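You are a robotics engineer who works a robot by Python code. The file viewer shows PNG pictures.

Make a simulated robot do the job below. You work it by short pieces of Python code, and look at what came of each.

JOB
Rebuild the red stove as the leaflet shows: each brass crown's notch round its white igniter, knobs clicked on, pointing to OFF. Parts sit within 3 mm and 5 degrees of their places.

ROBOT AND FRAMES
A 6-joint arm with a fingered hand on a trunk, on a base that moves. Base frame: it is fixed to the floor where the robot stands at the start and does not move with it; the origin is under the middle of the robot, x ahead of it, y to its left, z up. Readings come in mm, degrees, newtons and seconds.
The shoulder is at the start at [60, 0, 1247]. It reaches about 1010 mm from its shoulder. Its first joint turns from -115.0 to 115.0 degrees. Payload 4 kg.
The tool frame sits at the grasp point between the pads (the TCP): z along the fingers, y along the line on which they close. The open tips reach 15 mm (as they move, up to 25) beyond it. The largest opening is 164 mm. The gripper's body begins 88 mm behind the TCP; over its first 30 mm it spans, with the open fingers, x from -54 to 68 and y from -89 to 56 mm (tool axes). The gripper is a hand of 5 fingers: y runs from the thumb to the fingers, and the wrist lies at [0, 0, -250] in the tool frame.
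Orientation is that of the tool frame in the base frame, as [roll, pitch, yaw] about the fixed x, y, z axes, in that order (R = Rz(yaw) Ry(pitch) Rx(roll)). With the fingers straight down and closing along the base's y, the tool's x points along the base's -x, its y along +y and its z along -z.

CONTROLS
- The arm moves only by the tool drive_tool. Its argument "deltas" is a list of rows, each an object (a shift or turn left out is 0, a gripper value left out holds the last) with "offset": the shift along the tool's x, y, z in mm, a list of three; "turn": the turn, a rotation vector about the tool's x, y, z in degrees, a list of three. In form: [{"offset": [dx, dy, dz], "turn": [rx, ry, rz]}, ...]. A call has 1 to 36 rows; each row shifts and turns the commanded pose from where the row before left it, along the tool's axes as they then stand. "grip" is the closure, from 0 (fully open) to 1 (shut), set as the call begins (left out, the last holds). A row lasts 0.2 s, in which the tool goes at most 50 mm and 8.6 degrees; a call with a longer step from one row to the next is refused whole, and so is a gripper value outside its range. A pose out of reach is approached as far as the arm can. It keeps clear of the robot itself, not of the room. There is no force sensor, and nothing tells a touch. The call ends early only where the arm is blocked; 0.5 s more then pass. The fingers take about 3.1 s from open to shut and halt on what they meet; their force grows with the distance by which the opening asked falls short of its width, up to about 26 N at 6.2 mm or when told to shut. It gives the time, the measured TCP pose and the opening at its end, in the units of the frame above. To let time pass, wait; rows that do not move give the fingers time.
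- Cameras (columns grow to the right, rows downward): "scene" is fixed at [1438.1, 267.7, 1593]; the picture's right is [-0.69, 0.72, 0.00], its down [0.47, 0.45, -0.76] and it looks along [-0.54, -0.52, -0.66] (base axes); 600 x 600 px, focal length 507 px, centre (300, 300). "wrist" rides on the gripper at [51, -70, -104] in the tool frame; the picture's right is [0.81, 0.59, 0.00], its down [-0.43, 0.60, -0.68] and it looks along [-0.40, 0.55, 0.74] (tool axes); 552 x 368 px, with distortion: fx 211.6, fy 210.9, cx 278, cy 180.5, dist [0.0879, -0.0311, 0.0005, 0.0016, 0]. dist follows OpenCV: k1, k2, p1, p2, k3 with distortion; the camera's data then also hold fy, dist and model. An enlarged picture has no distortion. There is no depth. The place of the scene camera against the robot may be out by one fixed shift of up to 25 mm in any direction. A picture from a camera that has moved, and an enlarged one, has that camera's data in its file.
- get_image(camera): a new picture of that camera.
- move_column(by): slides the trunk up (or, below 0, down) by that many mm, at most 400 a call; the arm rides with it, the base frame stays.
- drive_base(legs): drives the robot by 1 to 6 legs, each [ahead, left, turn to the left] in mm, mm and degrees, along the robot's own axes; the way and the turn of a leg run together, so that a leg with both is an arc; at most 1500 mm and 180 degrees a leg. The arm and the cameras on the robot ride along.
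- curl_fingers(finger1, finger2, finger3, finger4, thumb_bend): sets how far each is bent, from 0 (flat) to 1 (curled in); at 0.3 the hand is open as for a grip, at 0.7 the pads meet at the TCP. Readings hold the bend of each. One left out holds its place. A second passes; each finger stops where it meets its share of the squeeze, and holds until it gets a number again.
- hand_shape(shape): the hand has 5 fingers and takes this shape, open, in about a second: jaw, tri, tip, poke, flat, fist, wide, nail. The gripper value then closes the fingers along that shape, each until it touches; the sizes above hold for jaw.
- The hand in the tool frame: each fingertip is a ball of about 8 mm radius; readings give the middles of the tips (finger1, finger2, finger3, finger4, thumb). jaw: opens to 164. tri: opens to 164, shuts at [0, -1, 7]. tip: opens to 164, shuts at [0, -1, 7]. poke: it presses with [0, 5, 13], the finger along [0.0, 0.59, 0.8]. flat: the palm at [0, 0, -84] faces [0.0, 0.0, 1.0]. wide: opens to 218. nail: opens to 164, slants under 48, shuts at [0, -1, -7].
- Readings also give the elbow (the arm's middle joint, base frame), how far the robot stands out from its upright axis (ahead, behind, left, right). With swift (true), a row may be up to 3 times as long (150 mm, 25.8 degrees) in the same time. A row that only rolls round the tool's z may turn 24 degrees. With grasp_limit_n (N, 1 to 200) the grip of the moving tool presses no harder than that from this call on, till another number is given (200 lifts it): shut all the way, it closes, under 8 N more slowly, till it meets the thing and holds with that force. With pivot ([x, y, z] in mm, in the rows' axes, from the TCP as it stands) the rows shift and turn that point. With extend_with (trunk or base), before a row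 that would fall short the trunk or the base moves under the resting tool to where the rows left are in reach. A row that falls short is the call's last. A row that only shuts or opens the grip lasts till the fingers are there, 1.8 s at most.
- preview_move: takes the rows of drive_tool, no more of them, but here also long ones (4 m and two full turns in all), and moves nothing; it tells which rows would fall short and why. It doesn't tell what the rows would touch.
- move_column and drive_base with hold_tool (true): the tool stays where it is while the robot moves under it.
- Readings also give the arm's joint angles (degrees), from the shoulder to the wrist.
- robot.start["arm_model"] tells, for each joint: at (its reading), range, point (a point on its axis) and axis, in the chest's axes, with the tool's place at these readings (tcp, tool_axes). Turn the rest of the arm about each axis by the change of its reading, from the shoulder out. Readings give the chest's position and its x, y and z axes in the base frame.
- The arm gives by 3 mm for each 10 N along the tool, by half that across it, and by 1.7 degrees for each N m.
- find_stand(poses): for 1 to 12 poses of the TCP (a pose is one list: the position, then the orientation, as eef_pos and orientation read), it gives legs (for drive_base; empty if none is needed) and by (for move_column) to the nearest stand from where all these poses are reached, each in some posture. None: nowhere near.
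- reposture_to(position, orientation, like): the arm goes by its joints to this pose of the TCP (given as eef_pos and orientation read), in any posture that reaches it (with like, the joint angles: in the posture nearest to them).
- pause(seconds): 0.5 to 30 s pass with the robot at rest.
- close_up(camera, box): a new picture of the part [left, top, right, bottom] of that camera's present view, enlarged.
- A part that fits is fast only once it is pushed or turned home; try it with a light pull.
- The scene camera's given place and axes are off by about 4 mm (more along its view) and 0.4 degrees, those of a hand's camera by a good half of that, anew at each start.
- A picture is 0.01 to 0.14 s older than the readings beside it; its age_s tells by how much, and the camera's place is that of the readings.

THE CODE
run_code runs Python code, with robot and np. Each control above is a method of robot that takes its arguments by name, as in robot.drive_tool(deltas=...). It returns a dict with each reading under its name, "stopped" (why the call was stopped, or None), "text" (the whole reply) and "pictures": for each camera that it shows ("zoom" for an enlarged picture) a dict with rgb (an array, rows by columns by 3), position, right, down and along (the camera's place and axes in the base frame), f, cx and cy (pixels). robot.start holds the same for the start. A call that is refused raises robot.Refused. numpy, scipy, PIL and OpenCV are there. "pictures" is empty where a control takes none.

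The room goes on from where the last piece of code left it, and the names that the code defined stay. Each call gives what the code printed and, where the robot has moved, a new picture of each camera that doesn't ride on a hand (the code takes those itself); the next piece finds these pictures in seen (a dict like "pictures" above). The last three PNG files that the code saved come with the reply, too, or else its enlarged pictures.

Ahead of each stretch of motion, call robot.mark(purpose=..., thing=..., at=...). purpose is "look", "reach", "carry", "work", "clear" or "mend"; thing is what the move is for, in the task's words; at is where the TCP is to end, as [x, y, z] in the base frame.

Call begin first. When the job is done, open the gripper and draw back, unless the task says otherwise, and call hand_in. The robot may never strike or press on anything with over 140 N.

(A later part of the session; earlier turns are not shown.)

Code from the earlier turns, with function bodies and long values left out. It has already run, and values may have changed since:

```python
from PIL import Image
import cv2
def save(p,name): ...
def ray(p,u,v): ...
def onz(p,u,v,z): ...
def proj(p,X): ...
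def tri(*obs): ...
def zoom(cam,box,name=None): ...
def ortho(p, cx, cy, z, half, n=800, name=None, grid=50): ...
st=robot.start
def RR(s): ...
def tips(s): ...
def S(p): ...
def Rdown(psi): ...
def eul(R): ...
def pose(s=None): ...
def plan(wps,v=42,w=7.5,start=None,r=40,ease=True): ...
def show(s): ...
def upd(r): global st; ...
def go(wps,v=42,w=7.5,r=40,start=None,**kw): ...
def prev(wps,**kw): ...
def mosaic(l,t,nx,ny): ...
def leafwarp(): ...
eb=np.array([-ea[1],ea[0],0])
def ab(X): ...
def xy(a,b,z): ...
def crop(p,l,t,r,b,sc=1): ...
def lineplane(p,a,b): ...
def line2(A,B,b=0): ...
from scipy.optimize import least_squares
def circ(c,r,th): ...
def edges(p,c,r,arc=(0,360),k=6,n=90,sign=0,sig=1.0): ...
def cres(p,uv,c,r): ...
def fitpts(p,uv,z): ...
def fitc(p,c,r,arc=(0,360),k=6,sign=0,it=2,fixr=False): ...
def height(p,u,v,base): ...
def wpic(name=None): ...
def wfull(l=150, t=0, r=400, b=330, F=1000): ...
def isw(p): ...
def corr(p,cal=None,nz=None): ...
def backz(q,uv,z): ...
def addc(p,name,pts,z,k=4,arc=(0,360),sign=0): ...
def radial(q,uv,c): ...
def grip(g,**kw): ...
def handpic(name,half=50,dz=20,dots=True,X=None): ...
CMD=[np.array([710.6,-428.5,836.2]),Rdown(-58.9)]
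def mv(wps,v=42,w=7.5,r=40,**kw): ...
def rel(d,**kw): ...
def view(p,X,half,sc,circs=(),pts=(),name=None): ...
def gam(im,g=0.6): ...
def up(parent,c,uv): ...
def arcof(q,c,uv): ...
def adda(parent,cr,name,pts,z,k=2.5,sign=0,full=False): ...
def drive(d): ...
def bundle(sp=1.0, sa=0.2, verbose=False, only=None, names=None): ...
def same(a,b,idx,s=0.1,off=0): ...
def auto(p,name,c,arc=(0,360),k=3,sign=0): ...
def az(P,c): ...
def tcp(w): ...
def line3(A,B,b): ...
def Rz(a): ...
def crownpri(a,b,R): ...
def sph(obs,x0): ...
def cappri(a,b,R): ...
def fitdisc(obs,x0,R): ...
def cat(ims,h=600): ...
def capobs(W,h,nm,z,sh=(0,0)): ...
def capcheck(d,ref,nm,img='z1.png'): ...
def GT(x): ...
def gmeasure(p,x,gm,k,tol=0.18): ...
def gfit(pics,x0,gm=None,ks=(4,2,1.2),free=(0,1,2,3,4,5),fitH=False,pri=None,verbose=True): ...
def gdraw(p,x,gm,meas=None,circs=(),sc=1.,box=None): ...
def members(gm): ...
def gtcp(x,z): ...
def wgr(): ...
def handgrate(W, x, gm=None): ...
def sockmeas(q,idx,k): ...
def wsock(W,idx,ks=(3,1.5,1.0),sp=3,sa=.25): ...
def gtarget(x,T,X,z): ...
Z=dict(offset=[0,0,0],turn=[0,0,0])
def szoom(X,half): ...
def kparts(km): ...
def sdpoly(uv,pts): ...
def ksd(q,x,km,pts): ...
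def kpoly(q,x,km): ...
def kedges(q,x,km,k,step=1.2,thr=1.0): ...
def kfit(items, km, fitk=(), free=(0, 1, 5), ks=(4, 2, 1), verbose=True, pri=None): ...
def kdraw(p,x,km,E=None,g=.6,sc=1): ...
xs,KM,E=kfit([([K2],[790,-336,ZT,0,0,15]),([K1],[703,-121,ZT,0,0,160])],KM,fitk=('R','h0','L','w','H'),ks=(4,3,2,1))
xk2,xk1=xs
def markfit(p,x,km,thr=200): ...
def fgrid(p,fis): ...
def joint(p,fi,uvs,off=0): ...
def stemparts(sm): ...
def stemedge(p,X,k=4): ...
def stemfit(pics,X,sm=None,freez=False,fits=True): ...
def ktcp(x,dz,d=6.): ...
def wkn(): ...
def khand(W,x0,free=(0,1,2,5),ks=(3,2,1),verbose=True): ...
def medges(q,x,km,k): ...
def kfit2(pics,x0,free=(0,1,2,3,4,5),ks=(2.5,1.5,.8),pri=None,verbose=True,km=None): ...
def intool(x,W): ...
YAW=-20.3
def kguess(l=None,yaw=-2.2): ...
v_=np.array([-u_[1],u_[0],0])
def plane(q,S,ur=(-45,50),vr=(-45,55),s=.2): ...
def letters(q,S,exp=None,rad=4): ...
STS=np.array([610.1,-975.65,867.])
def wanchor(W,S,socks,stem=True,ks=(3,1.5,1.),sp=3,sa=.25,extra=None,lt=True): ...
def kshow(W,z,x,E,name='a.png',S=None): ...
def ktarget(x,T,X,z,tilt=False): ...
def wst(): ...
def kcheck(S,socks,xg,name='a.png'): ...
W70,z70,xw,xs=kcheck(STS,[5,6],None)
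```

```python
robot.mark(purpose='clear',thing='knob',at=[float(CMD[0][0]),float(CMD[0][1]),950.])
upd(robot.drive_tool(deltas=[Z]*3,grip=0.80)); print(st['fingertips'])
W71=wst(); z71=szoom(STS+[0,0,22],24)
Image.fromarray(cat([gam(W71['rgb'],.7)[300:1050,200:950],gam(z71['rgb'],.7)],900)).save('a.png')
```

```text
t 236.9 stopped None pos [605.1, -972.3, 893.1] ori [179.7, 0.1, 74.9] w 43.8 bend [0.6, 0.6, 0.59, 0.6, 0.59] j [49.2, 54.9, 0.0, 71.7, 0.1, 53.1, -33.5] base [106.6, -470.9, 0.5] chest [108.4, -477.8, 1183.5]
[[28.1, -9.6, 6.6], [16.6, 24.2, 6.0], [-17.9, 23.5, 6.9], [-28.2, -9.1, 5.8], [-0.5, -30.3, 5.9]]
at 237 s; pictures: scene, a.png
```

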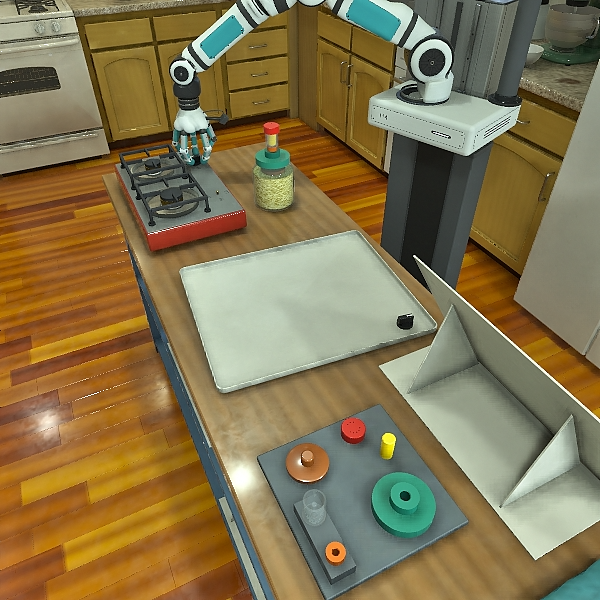

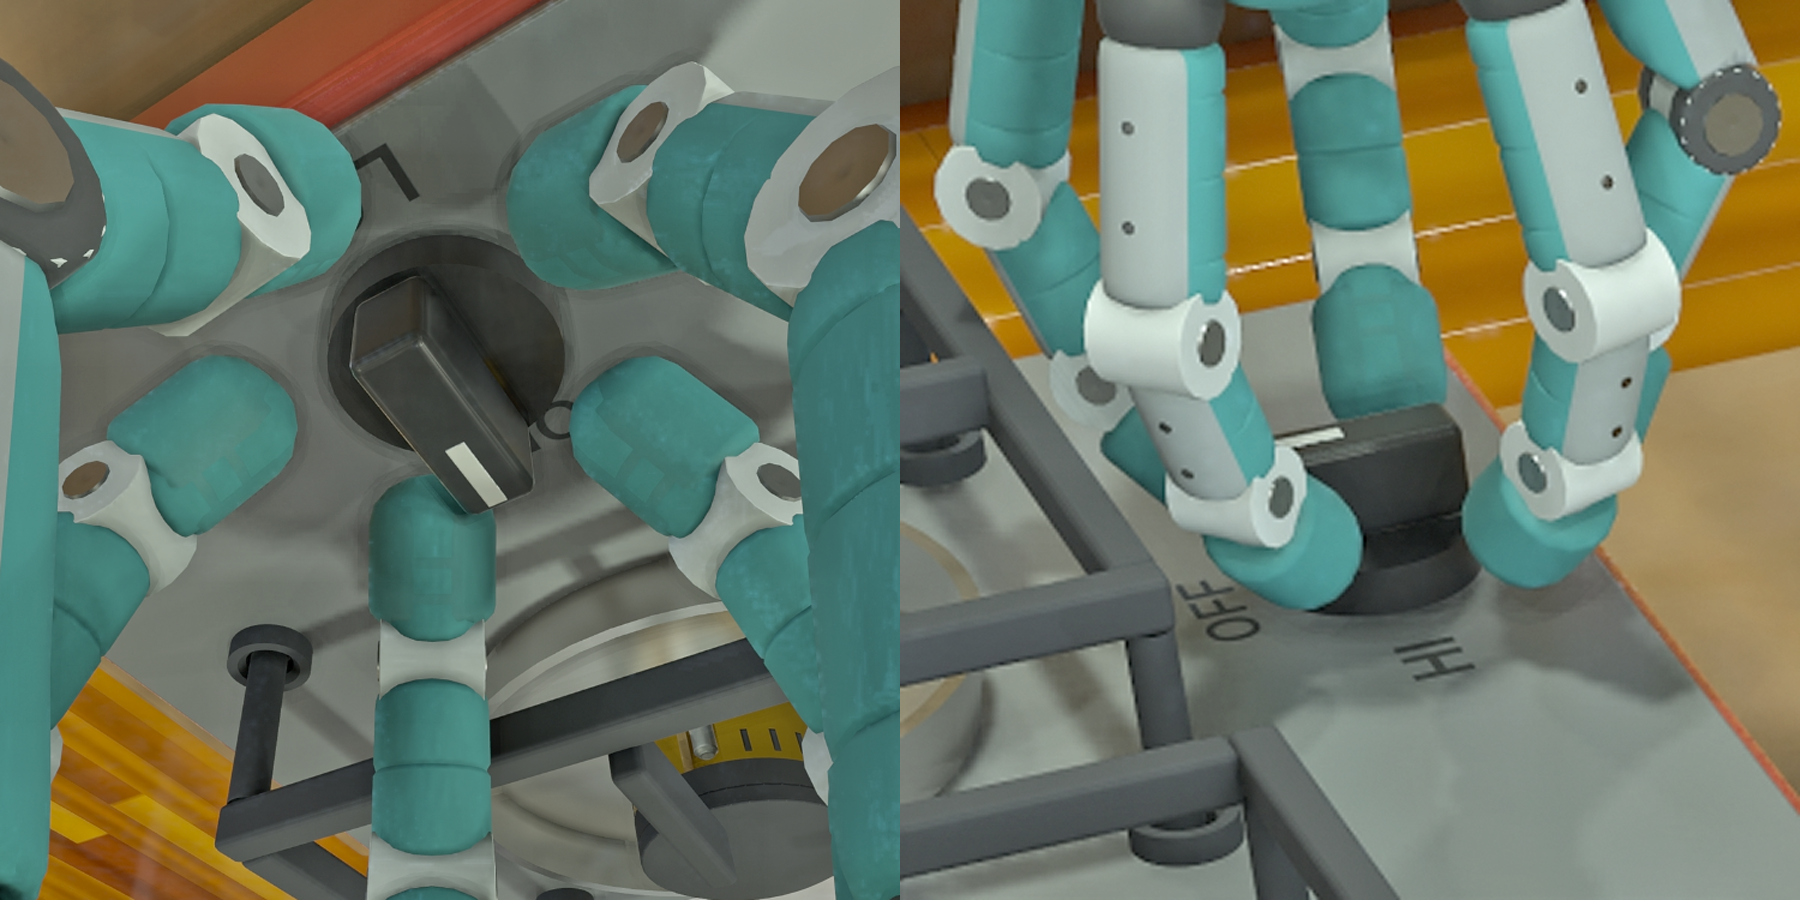

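```python
A_,B_=np.array([660,-27,803.]),np.array([785,-75,1055.])
def edgeov(p):
    q=corr(p); im=gam(p['rgb'],.8).copy(); P=np.linspace(A_,B_,15); P=P[(P-q['position'])@q['along']>30]; n=0
    for a in (proj(q,P) if len(P) else []):
        if 0<a[0]<im.shape[1] and 0<a[1]<im.shape[0]: cv2.circle(im,(int(a[0]),int(a[1])),max(2,im.shape[0]//200),(255,0,255),-1); n+=1
    return im,n
cand=[]
for n,p in list(globals().items()):
    if isinstance(p,dict) and 'rgb' in p and 'position' in p and isw(p):
        k=edgeov(p)[1]
        if k>=5: cand.append((k,n))
print(cand)
zl=zoom('scene',[370,230,470,330])
ims=[edgeov(zl)[0]]+[edgeov(globals()[n])[0] for k,n in sorted(cand,reverse=True)[:4]]
Image.fromarray(cat(ims[:3],500)).save('a.png')
if len(ims)>3: Image.fromarray(cat(ims[3:],600)).save('b.png')
```

```text
[(7, 'zw'), (15, 'wz1'), (15, 'w0'), (15, 'w1'), (13, 'lf'), (11, 'wa'), (5, 'wb')]
at 237 s; pictures: a.png, b.png
```

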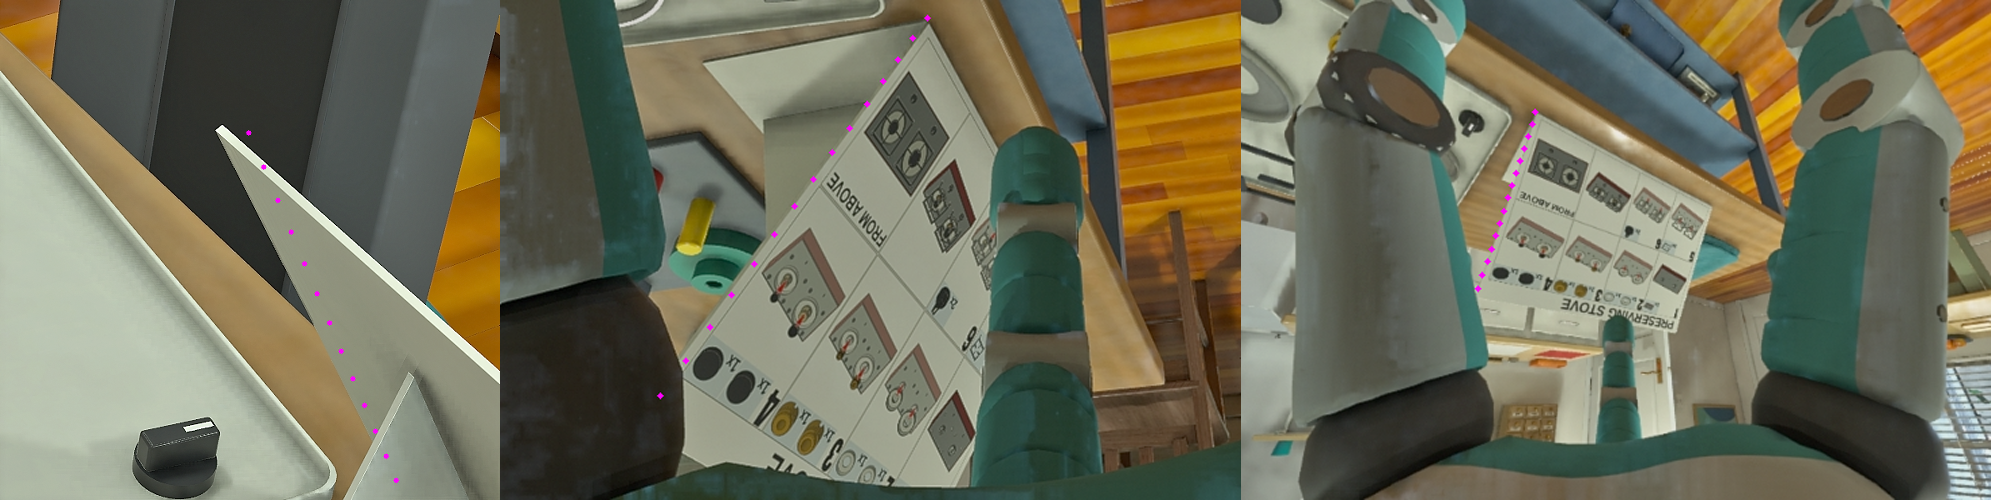

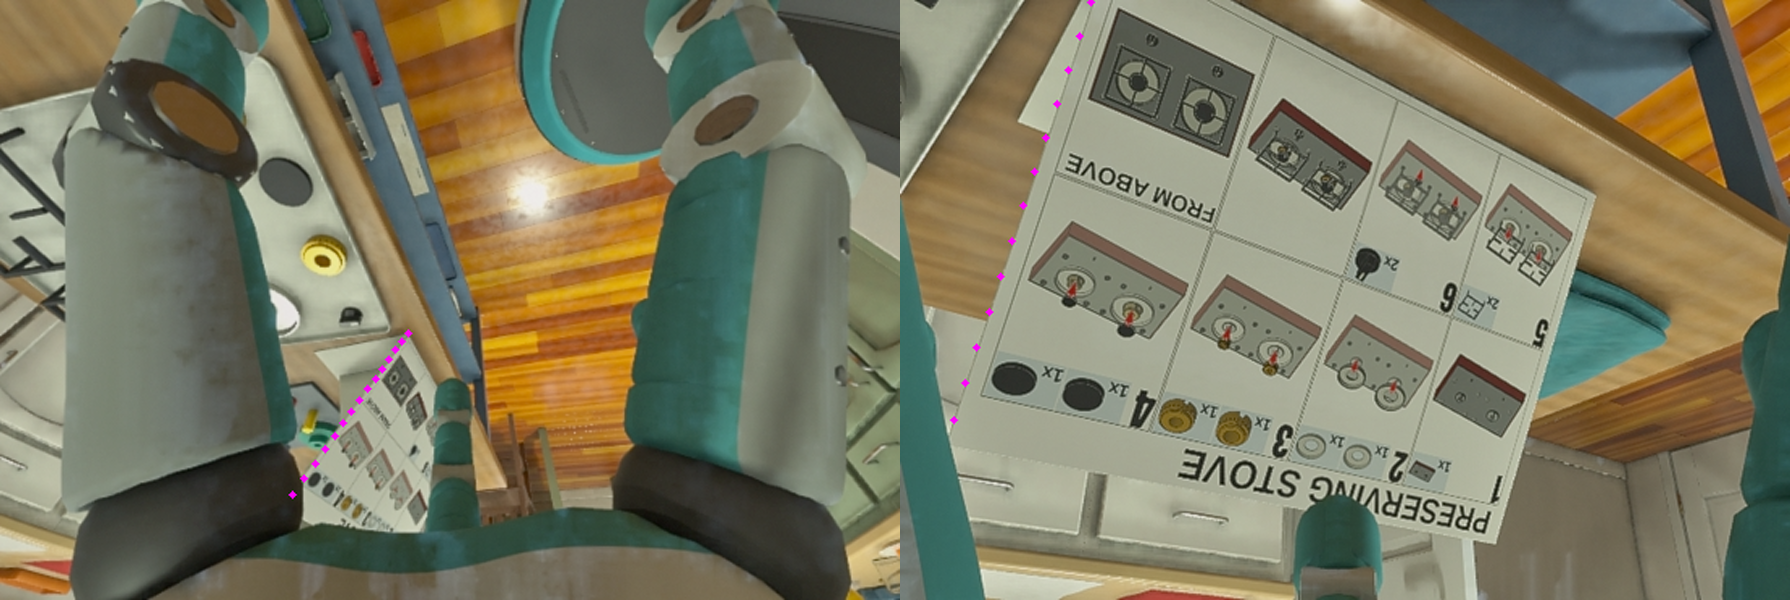

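```python
names=[n for k,n in sorted(cand,reverse=True)[:4]]; print(names,[globals()[n]['rgb'].shape for n in names])
def rays(p,uvs,x0,h): 
    s=p['rgb'].shape[0]/h; return [ray(corr(p),(u-x0)*s,v*s) for u,v in uvs]
Ls=rays(zl,[(216,131),(313,321),(374,440)],0,500)+rays(globals()[names[0]],[(928,19),(684,360)],500,500)+rays(globals()[names[3]],[(1094,0),(948,440)],900,600)
def F(v):
    A=np.r_[v[:2],803];B=np.r_[v[2:],1055];d=(B-A)/np.linalg.norm(B-A); out=[]
    for o,r in Ls:
        n=np.cross(d,r); out.append((o-A)@n/np.linalg.norm(n))
    return out
s=least_squares(F,[660,-27,785,-75]); print(s.x,s.fun); A_=np.r_[s.x[:2],803];B_=np.r_[s.x[2:],1055]; print(ab(A_[:2]),ab(B_[:2]))
o,r=Ls[0]; d=B_-A_; t=np.linalg.lstsq(np.c_[d,-r],o-A_,rcond=None)[0][0]; print('top corner',A_+t*d)
t1=ktcp(xk1,24.0); print(t1,ab(t1[:2]))
for z in range(840,1080,20):
    P=A_+(z-803)/252*d; print(z,z-round(t1[2]),az(P,t1),end='; ')
```

```text
['wz1', 'w1', 'w0', 'lf'] [(372, 552, 3), (368, 552, 3), (368, 552, 3), (372, 552, 3)]
[660.9 -25.9 796.2 -75.7] [ 1.9  0.7 -0.2 -0.2  3.5 -0.1 -1.4]
[632.3 194. ] [776.4 191.6]
top corner [ 800.9  -77.5 1063.9]
[ 709.2 -125.5  828.8] [710.9 116. ]
840 11 (np.float64(107.1), np.float64(96.6)); 860 31 (np.float64(101.4), np.float64(90.1)); 880 51 (np.float64(94.7), np.float64(84.7)); 900 71 (np.float64(87.3), np.float64(80.5)); 920 91 (np.float64(79.3), np.float64(77.8)); 940 111 (np.float64(70.8), np.float64(76.8)); 960 131 (np.float64(62.3), np.float64(77.4)); 980 151 (np.float64(54.2), np.float64(79.7)); 1000 171 (np.float64(46.6), np.float64(83.5)); 1020 191 (np.float64(39.8), np.float64(88.6)); 1040 211 (np.float64(33.8), np.float64(94.9)); 1060 231 (np.float64(28.6), np.float64(102.0));
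at 237 s; pictures: none, as the robot has not moved
```

```python
p=CMD[0].copy()
mv([(p+[-0.6,-2.2,6],None),(p+[-3,-2,45],None)],v=16,r=4)
z72=szoom(STS+[0,0,12],16)
robot.mark(purpose='reach',thing='knob',at=[float(v) for v in t1])
R1=Rdown(xk1[5]-90)
wps=[(np.array([640,-925,968.]),Rdown(-92)),(np.array([738,-740,968.]),Rdown(-45)),(np.array([715,-330,935.]),Rdown(40)),(np.r_[t1[:2]-60*eb[:2],895],R1),(np.r_[t1[:2],880],None),(np.r_[t1[:2],862],None)]
print(len(plan(wps,42,8,start=(CMD[0],CMD[1]),r=50)))
prev(wps,v=42,w=8,start=(CMD[0],CMD[1]),r=50)
xs,Es=kfit2([z72],np.r_[STS[:2],868.9,0,0,YAW],free=(0,1,2,3,4,5),ks=(2,1.2,.8),pri=lambda x:np.r_[((x[:3]-STS)@v_)/.1,x[3:5]/1.])
Image.fromarray(kdraw(z72,xs,KM,Es[0],sc=1.5)).save('a.png')
```

```text
t 238.1 stopped None pos [602.8, -972.8, 938.0] ori [179.6, 0.1, 74.9] w 43.9 bend [0.6, 0.6, 0.59, 0.59, 0.59] j [49.5, 50.7, 0.0, 72.2, 0.1, 56.7, -33.8] base [106.6, -470.9, 0.5] chest [108.3, -477.7, 1183.5]
  read-cmd [0.7 0.  0.1] [-0.2 -0.4  0. ]
25
every row is in reach
fingertips at the last pose, as now bent (base frame): [[705.0, -155.0, 852.0], [682.0, -129.0, 852.0], [699.0, -100.0, 851.0], [733.0, -107.0, 853.0], [737.0, -142.0, 853.0]]
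knob [ 610.21 -975.7   868.99   -0.43   -0.14  -19.36] n [102] [26] med 0.06 sd [0.07 0.09 0.07 0.28 0.16 0.52]
at 238 s; pictures: scene, a.png
```

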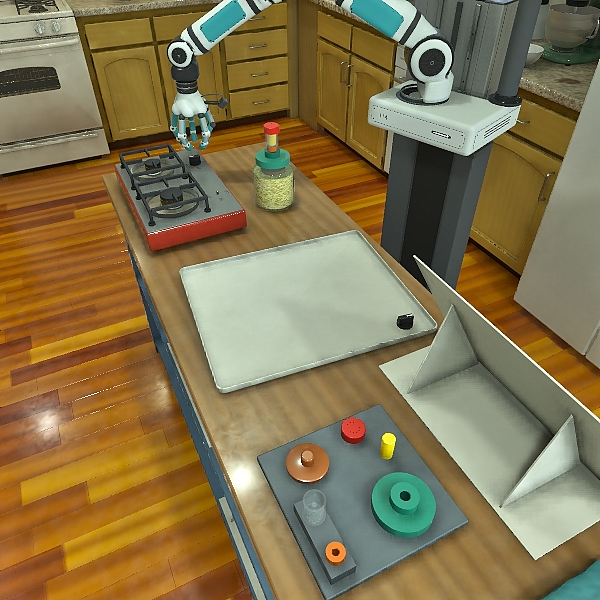

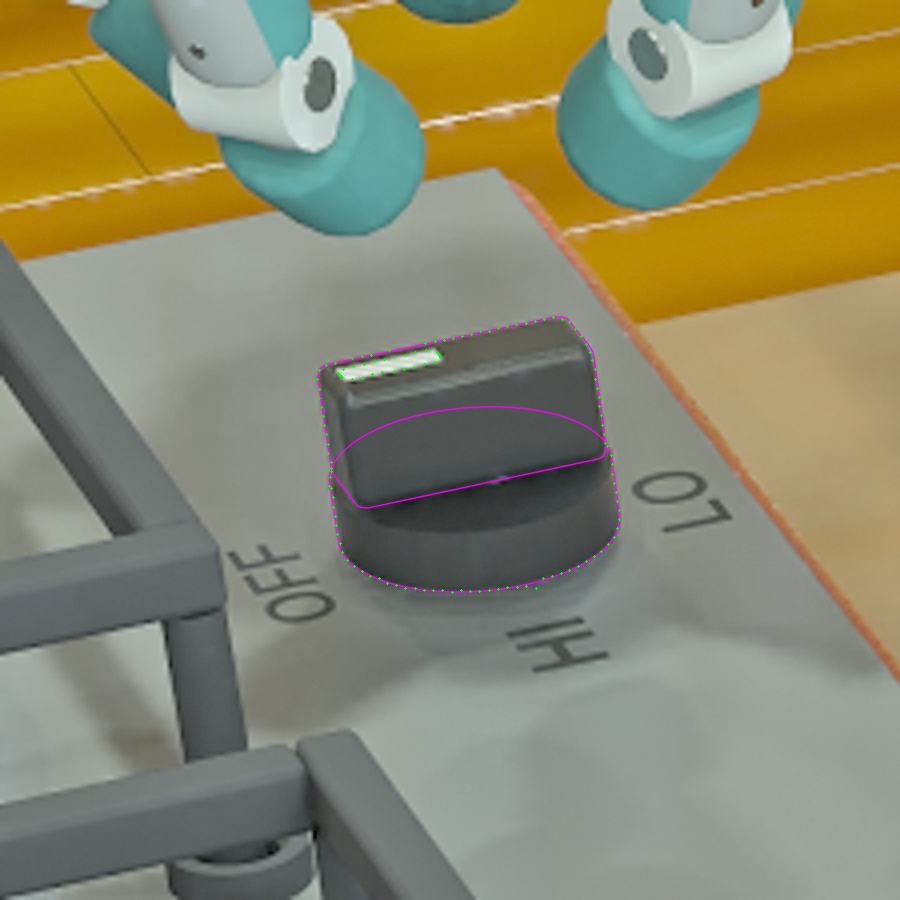

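```python
mv(wps,v=42,w=8,r=50)
W73=wkn(); hand73=handpic(None,half=60,dz=60,dots=False)
x,E=kfit2([W73],xk1,free=(0,1,2,5),ks=(5,3,1.5,.8)); l1,_=intool(x,W73)
Image.fromarray(cat([kdraw(W73,x,KM,E[0]),kdraw(hand73,xk1,KM)],990)).save('a.png')
```

```text
t 244.1 stopped None pos [709.7, -128.7, 857.9] ori [-179.7, -0.2, -120.3] w 43.9 bend [0.6, 0.6, 0.59, 0.59, 0.59] j [-32.2, 55.9, 0.0, 75.7, -0.5, 48.4, -116.5] base [106.6, -470.9, 0.5] chest [109.0, -472.6, 1182.9]
  read-cmd [ 0.5 -3.2 -4.1] [-0.3 -0.2 -0.2]
knob [ 705.12 -124.93  805.62    0.      0.    149.5 ] n [86] [23] med 0.034 sd [0.04 0.08 0.14 0.21]
  in tool [-1.12  6.13 52.24] yaw -0.2 tilt [ 0.2 -0.3]
at 244 s; pictures: scene, a.png
```

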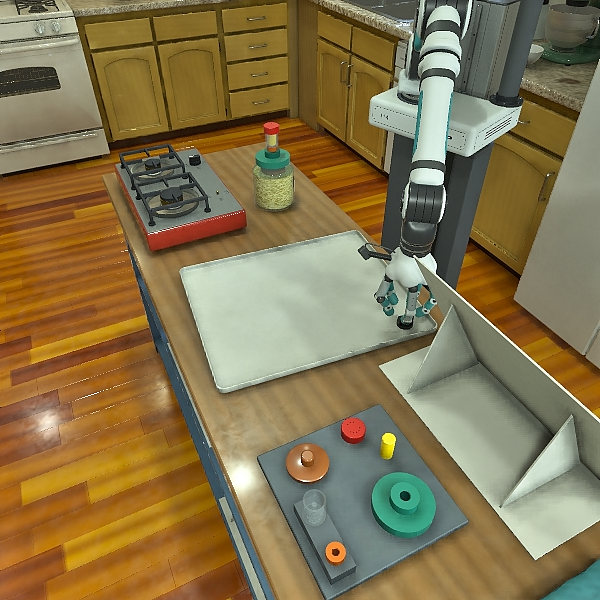

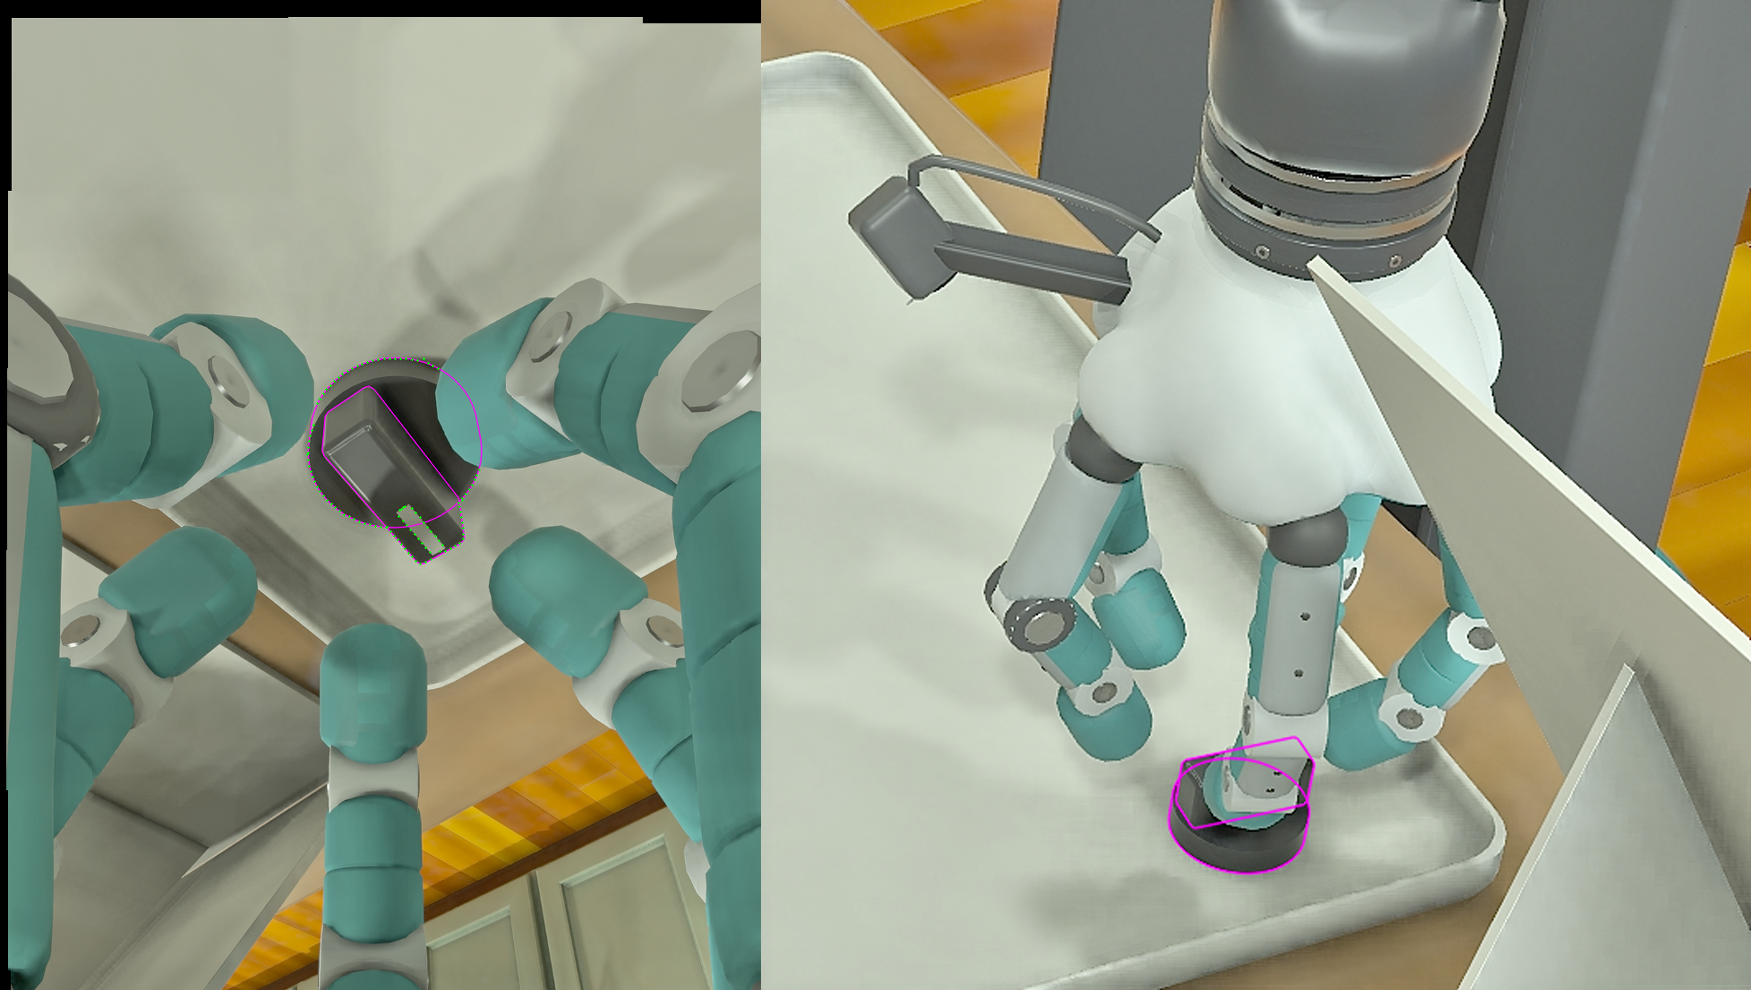

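```python
d=RR(st)@[-0.7,0,0]; d[2]=0
rel(d+[0,0,-28.0],v=10)
W74=wkn(); x,E=kfit2([W74],xk1+[1,-2,0.8,0,0,0],free=(0,1,2,5),ks=(4,2.5,1.5,.8)); l1,_=intool(x,W74)
if 23.2<l1[2]<25.5 and abs(l1[0])<1.8 and 4<l1[1]<8.5:
    upd(robot.drive_tool(deltas=[Z]*7,grip=1.0,grasp_limit_n=20)); print(st['fingertips'])
W75=wkn(); hand75=handpic(None,half=30,dz=0,dots=False)
x2,E=kfit2([W75],x+np.r_[RR(st)@[0,2,-1.5],0,0,0],ks=(3,2,1.2,.8)); l2,_=intool(x2,W75)
Image.fromarray(cat([kdraw(W75,x2,KM,E[0]),kdraw(hand75,xk1,KM)],990)).save('a.png')
```

```text
t 245.3 stopped None pos [712.3, -127.0, 830.1] ori [-179.7, -0.5, -120.4] w 43.9 bend [0.6, 0.6, 0.59, 0.59, 0.59] j [-32.2, 59.3, 0.0, 73.9, -0.5, 46.8, -116.5] base [106.6, -470.9, 0.5] chest [109.2, -472.5, 1182.9]
  read-cmd [ 2.7 -2.1 -3.9] [-0.6 -0.  -0.3]
knob [ 703.91 -123.71  805.19    0.      0.    149.74] n [86] [26] med 0.053 sd [0.05 0.08 0.11 0.23]
  in tool [ 1.19  9.03 24.87] yaw 0.14 tilt [ 0.5 -0.3]
knob [ 703.96 -123.7   805.22   -0.16    0.13  149.59] n [86] [26] med 0.053 sd [0.06 0.09 0.11 0.16 0.23 0.31]
  in tool [ 1.16  9.   24.84] yaw -0.01 tilt [ 0.66 -0.17]
at 245 s; pictures: scene, a.png
```

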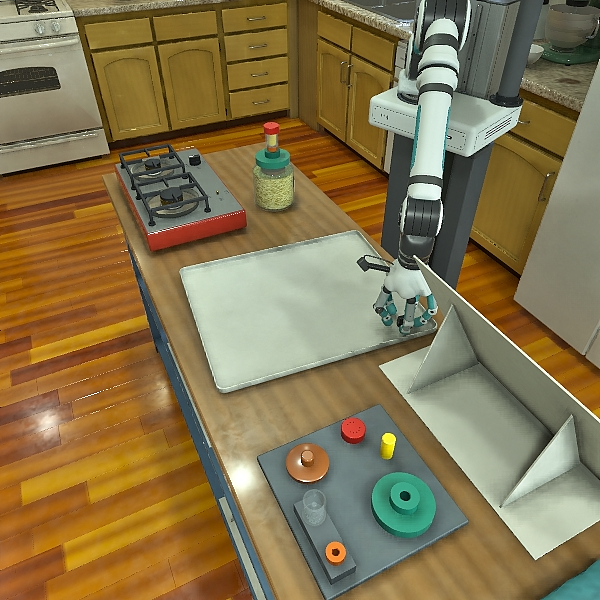

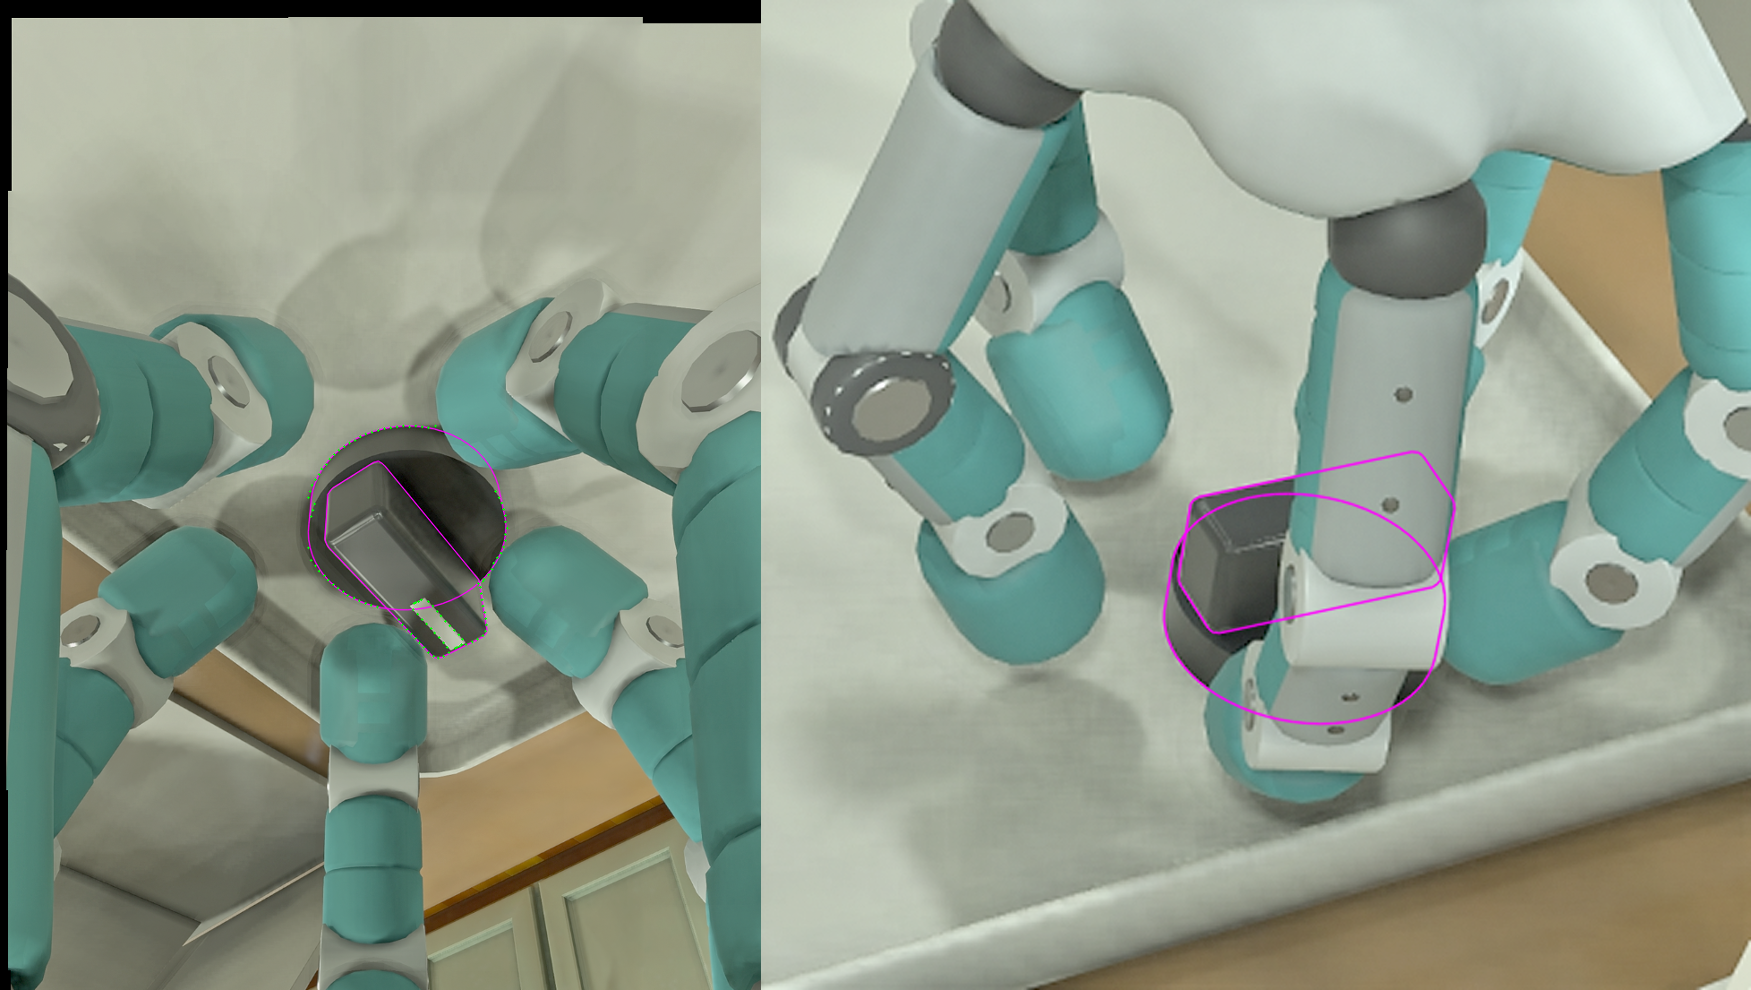

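```python
o=[0.5,1.0,0.8]
upd(robot.drive_tool(deltas=[dict(offset=o,turn=[0,0,0])]+[Z]*6,grip=1.0,grasp_limit_n=20)); CMD[0]=CMD[0]+CMD[1]@o; print(st['fingertips'])
W75=wkn(); hand75=handpic(None,half=30,dz=0,dots=False)
xg=np.r_[np.array(st['eef_pos'])+RR(st)@[0,9,23],0,0,x[5]]
x2,E=kfit2([W75],xg,ks=(3,2,1.2,.8),pri=lambda x:x[3:5]/1.); l2,Rl2=intool(x2,W75)
Image.fromarray(cat([kdraw(W75,x2,KM,E[0]),kdraw(hand75,xk1,KM)],990)).save('a.png')
```

```text
t 247.2 stopped None pos [709.7, -126.8, 829.4] ori [-179.7, -0.3, -120.4] w 18.2 bend [0.69, 0.68, 0.68, 0.69, 0.66] j [-32.3, 59.1, 0.0, 74.4, -0.5, 46.6, -116.4] base [106.6, -470.9, 0.5] chest [109.1, -472.5, 1182.9]
[[10.1, -0.2, 6.0], [10.8, 11.3, 3.6], [-11.5, 10.9, 4.6], [-11.0, -1.2, 6.8], [0.1, -11.5, 3.2]]
knob [ 704.33 -127.17  809.22    1.42    1.59  149.23] n [26] [22] med 0.064 sd [0.27 0.29 0.35 0.38 0.48 0.47]
  in tool [ 2.93  4.55 20.18] yaw -0.38 tilt [-1.13  1.28]
at 247 s; pictures: scene, a.png
```

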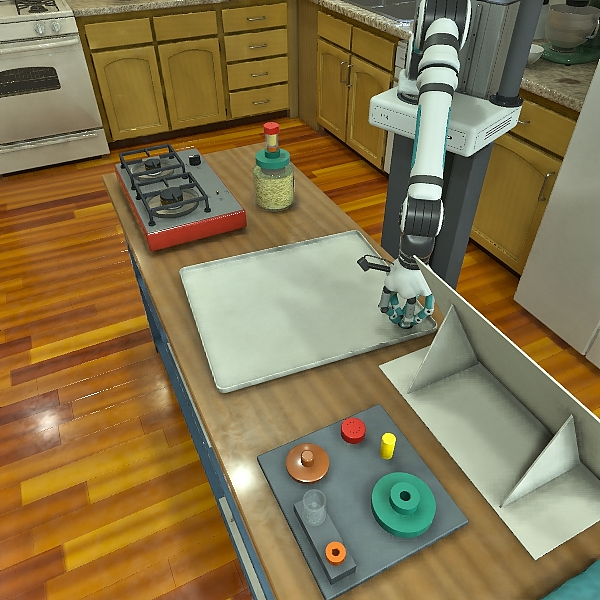

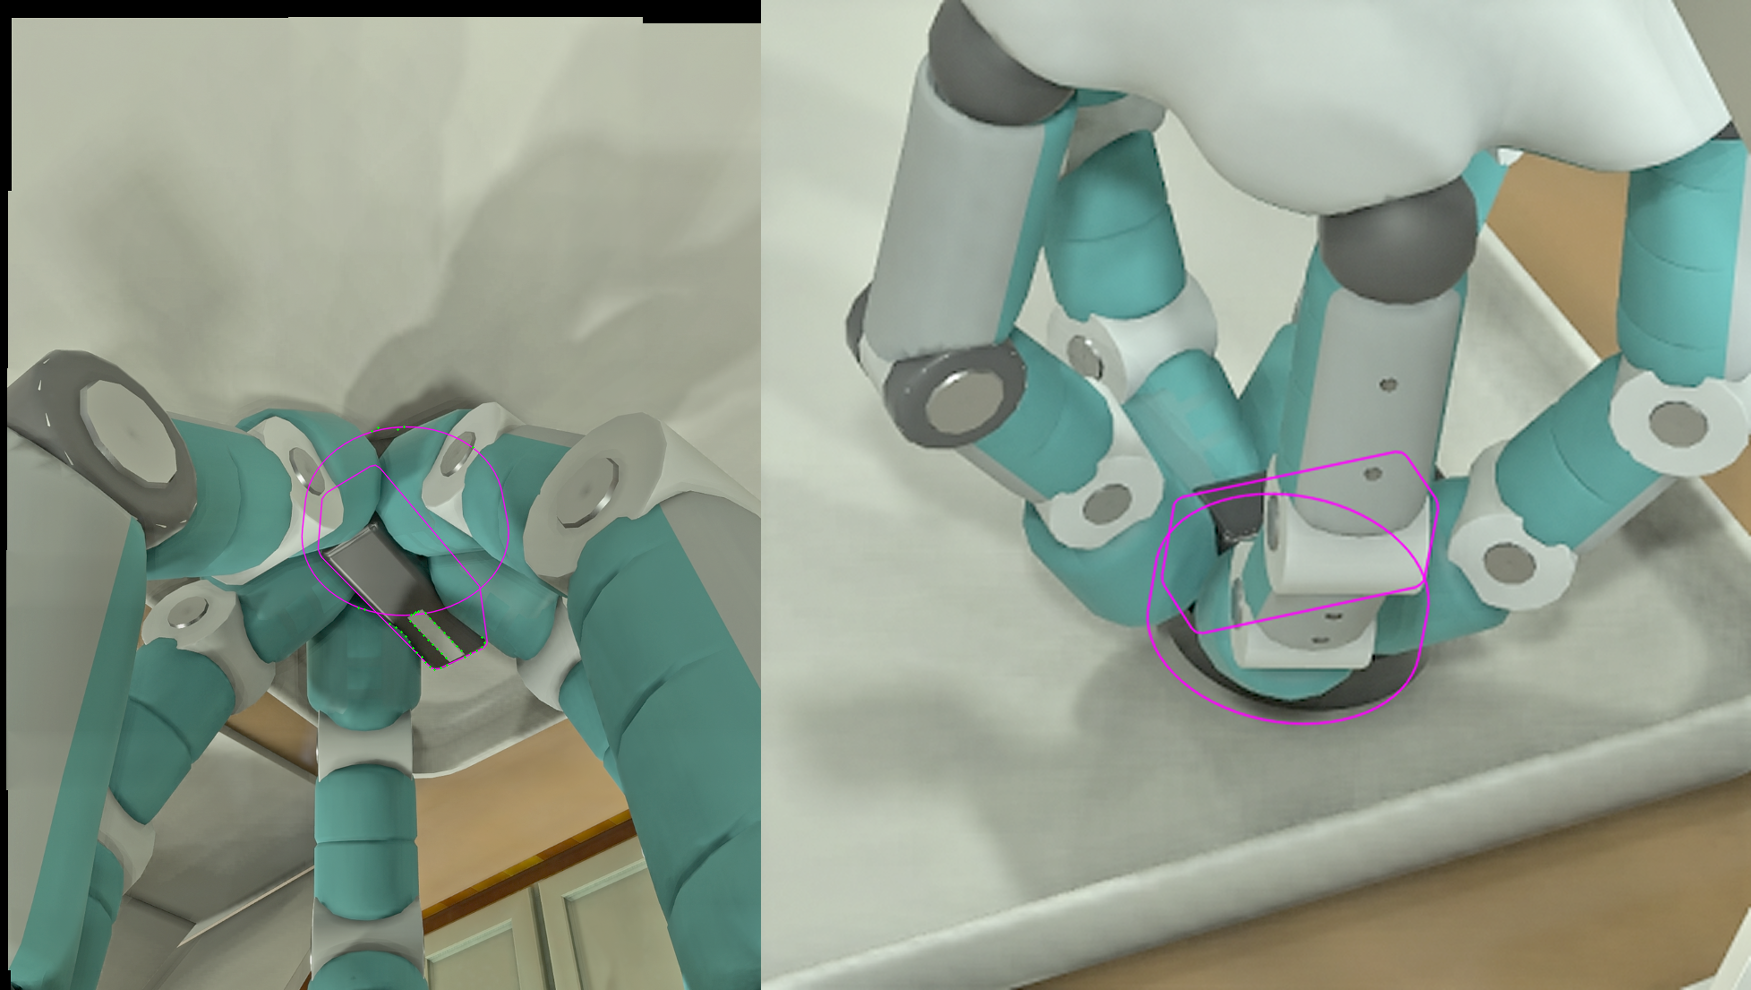

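```python
STL=np.array([683.3,-779.0,867.])
lk=np.array([0,10.3,22.6]); Rk=Rdown(YAW-90+1.0)
tK=STL+[0,0,1.9]-Rk@lk; print(tK)
robot.mark(purpose='carry',thing='knob',at=[float(v) for v in tK])
p=CMD[0].copy()
wps=[(p+[0,0,30],None),(p+[0,0,65]-70*eb,Rdown(52)),(np.array([725,-420,955.]),Rdown(-25)),(np.array([725,-660,968.]),Rdown(-95)),(np.r_[tK[:2]+[8,15],968],Rk),(np.r_[tK[:2],950],None)]
print(len(plan(wps,40,8,start=(CMD[0],CMD[1]),r=50)))
mv(wps,v=40,w=8,r=50)
print(st['fingertips'])
W76=wst(); hand76=handpic(None,half=50,dz=0,dots=False)
ms=wanchor(W76,STL,[1],ks=(5,3,1.5,1.))
T,Rt=tcp(W76); xg=np.r_[T+Rt@lk,0,0,YAW]
zK=szoom(xg[:3]+[0,0,8],16)
Image.fromarray(cat([kdraw(W76,xg,KM)[150:950,200:1150],kdraw(hand76,xg,KM,sc=1.5)],850)).save('a.png')
Image.fromarray(kdraw(zK,xg,KM)).save('b.png')
```

```text
[ 673.6 -775.6  891.5]
26
t 253.4 stopped None pos [673.4, -777.6, 950.1] ori [179.7, 0.2, 70.8] w 18.1 bend [0.69, 0.68, 0.68, 0.69, 0.66] j [31.4, 39.2, 0.0, 91.1, -0.1, 49.3, -11.5] base [106.6, -470.9, 0.5] chest [110.2, -476.7, 1183.2]
  read-cmd [-0.2 -2.   0.1] [-0.3 -0.2  0.1]
[[9.8, -2.2, 5.9], [10.0, 9.9, 4.4], [-11.8, 10.0, 4.0], [-10.7, -4.0, 5.8], [0.1, -12.8, 4.2]]
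nz [-1.44  0.24  0.57  0.04 -0.12  0.13] sock 20 letters 4 extra 0 sd [0.88 0.84 0.7 ]
at 253 s; pictures: scene, a.png, b.png
```

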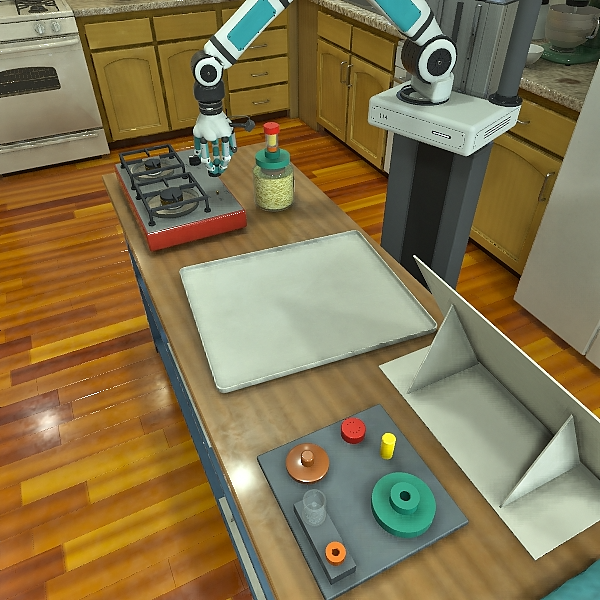

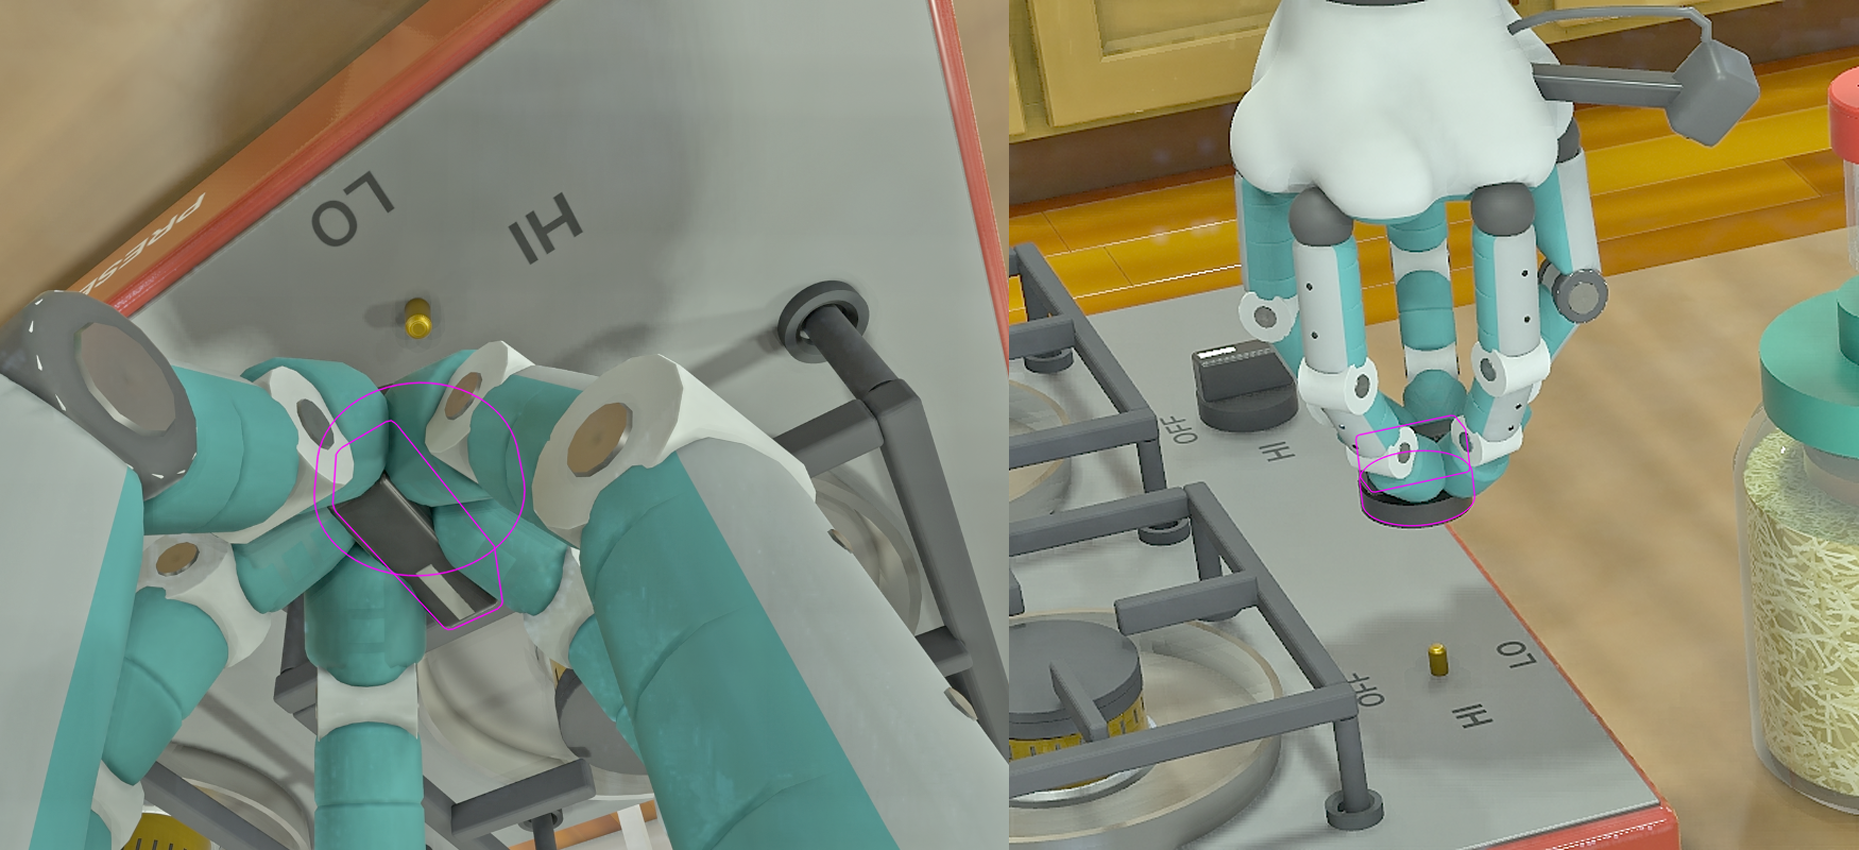

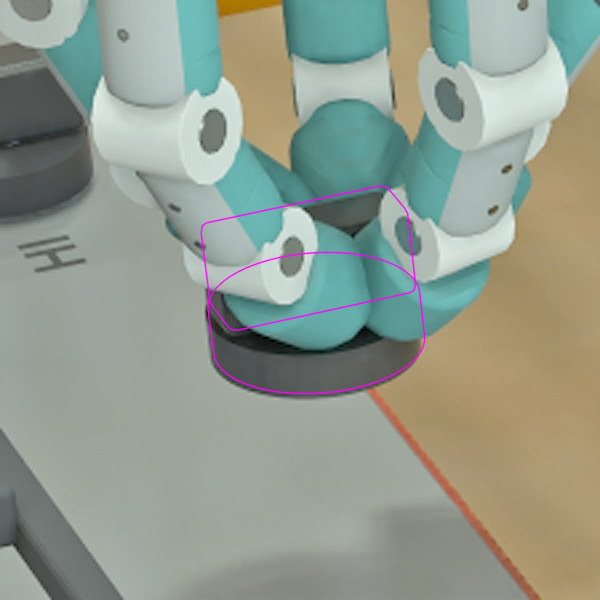

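```python
zs=szoom(STL,18); sx,_=stemfit([zs],STL); stemfit([W76],STL)
x,E=kfit2([W76,zK],xg,ks=(2,1.2,.8),pri=lambda x:x[3:5]/1.); l,Rl=intool(x,W76)
xw,_=kfit2([W76],x,ks=(1.2,.8),free=(0,1,5)); intool(xw,W76)
kshow(W76,zK,x,E,'b.png')
x[5]=xw[5]
XKL=np.r_[STL,0,0,YAW]
pn,Rn=ktarget(x,T,XKL,881.); print(pn-CMD[0],x[5])
```

```text
stem [ 683.55 -778.8   867.      2.93    9.55] 0.014008918051909272
stem [ 683.34 -779.01  867.      2.98    9.38] 0.0398633805652171
knob [ 682.01 -781.98  926.65   -0.13   -0.16  -19.39] n [21, 41] [22, 0] med 0.043 sd [0.08 0.12 0.05 0.33 0.22 0.35]
  in tool [-1.33 10.54 24.15] yaw -0.32 tilt [0.01 0.25]
knob [ 682.04 -782.03  926.65   -0.13   -0.16  -19.18] n [21] [22] med 0.058 sd [0.06 0.07 0.44]
  in tool [-1.37 10.58 24.15] yaw -0.11 tilt [0.01 0.24]
[  1.4   3.2 -45.6] -19.179372204816904
at 253 s; pictures: b.png
```

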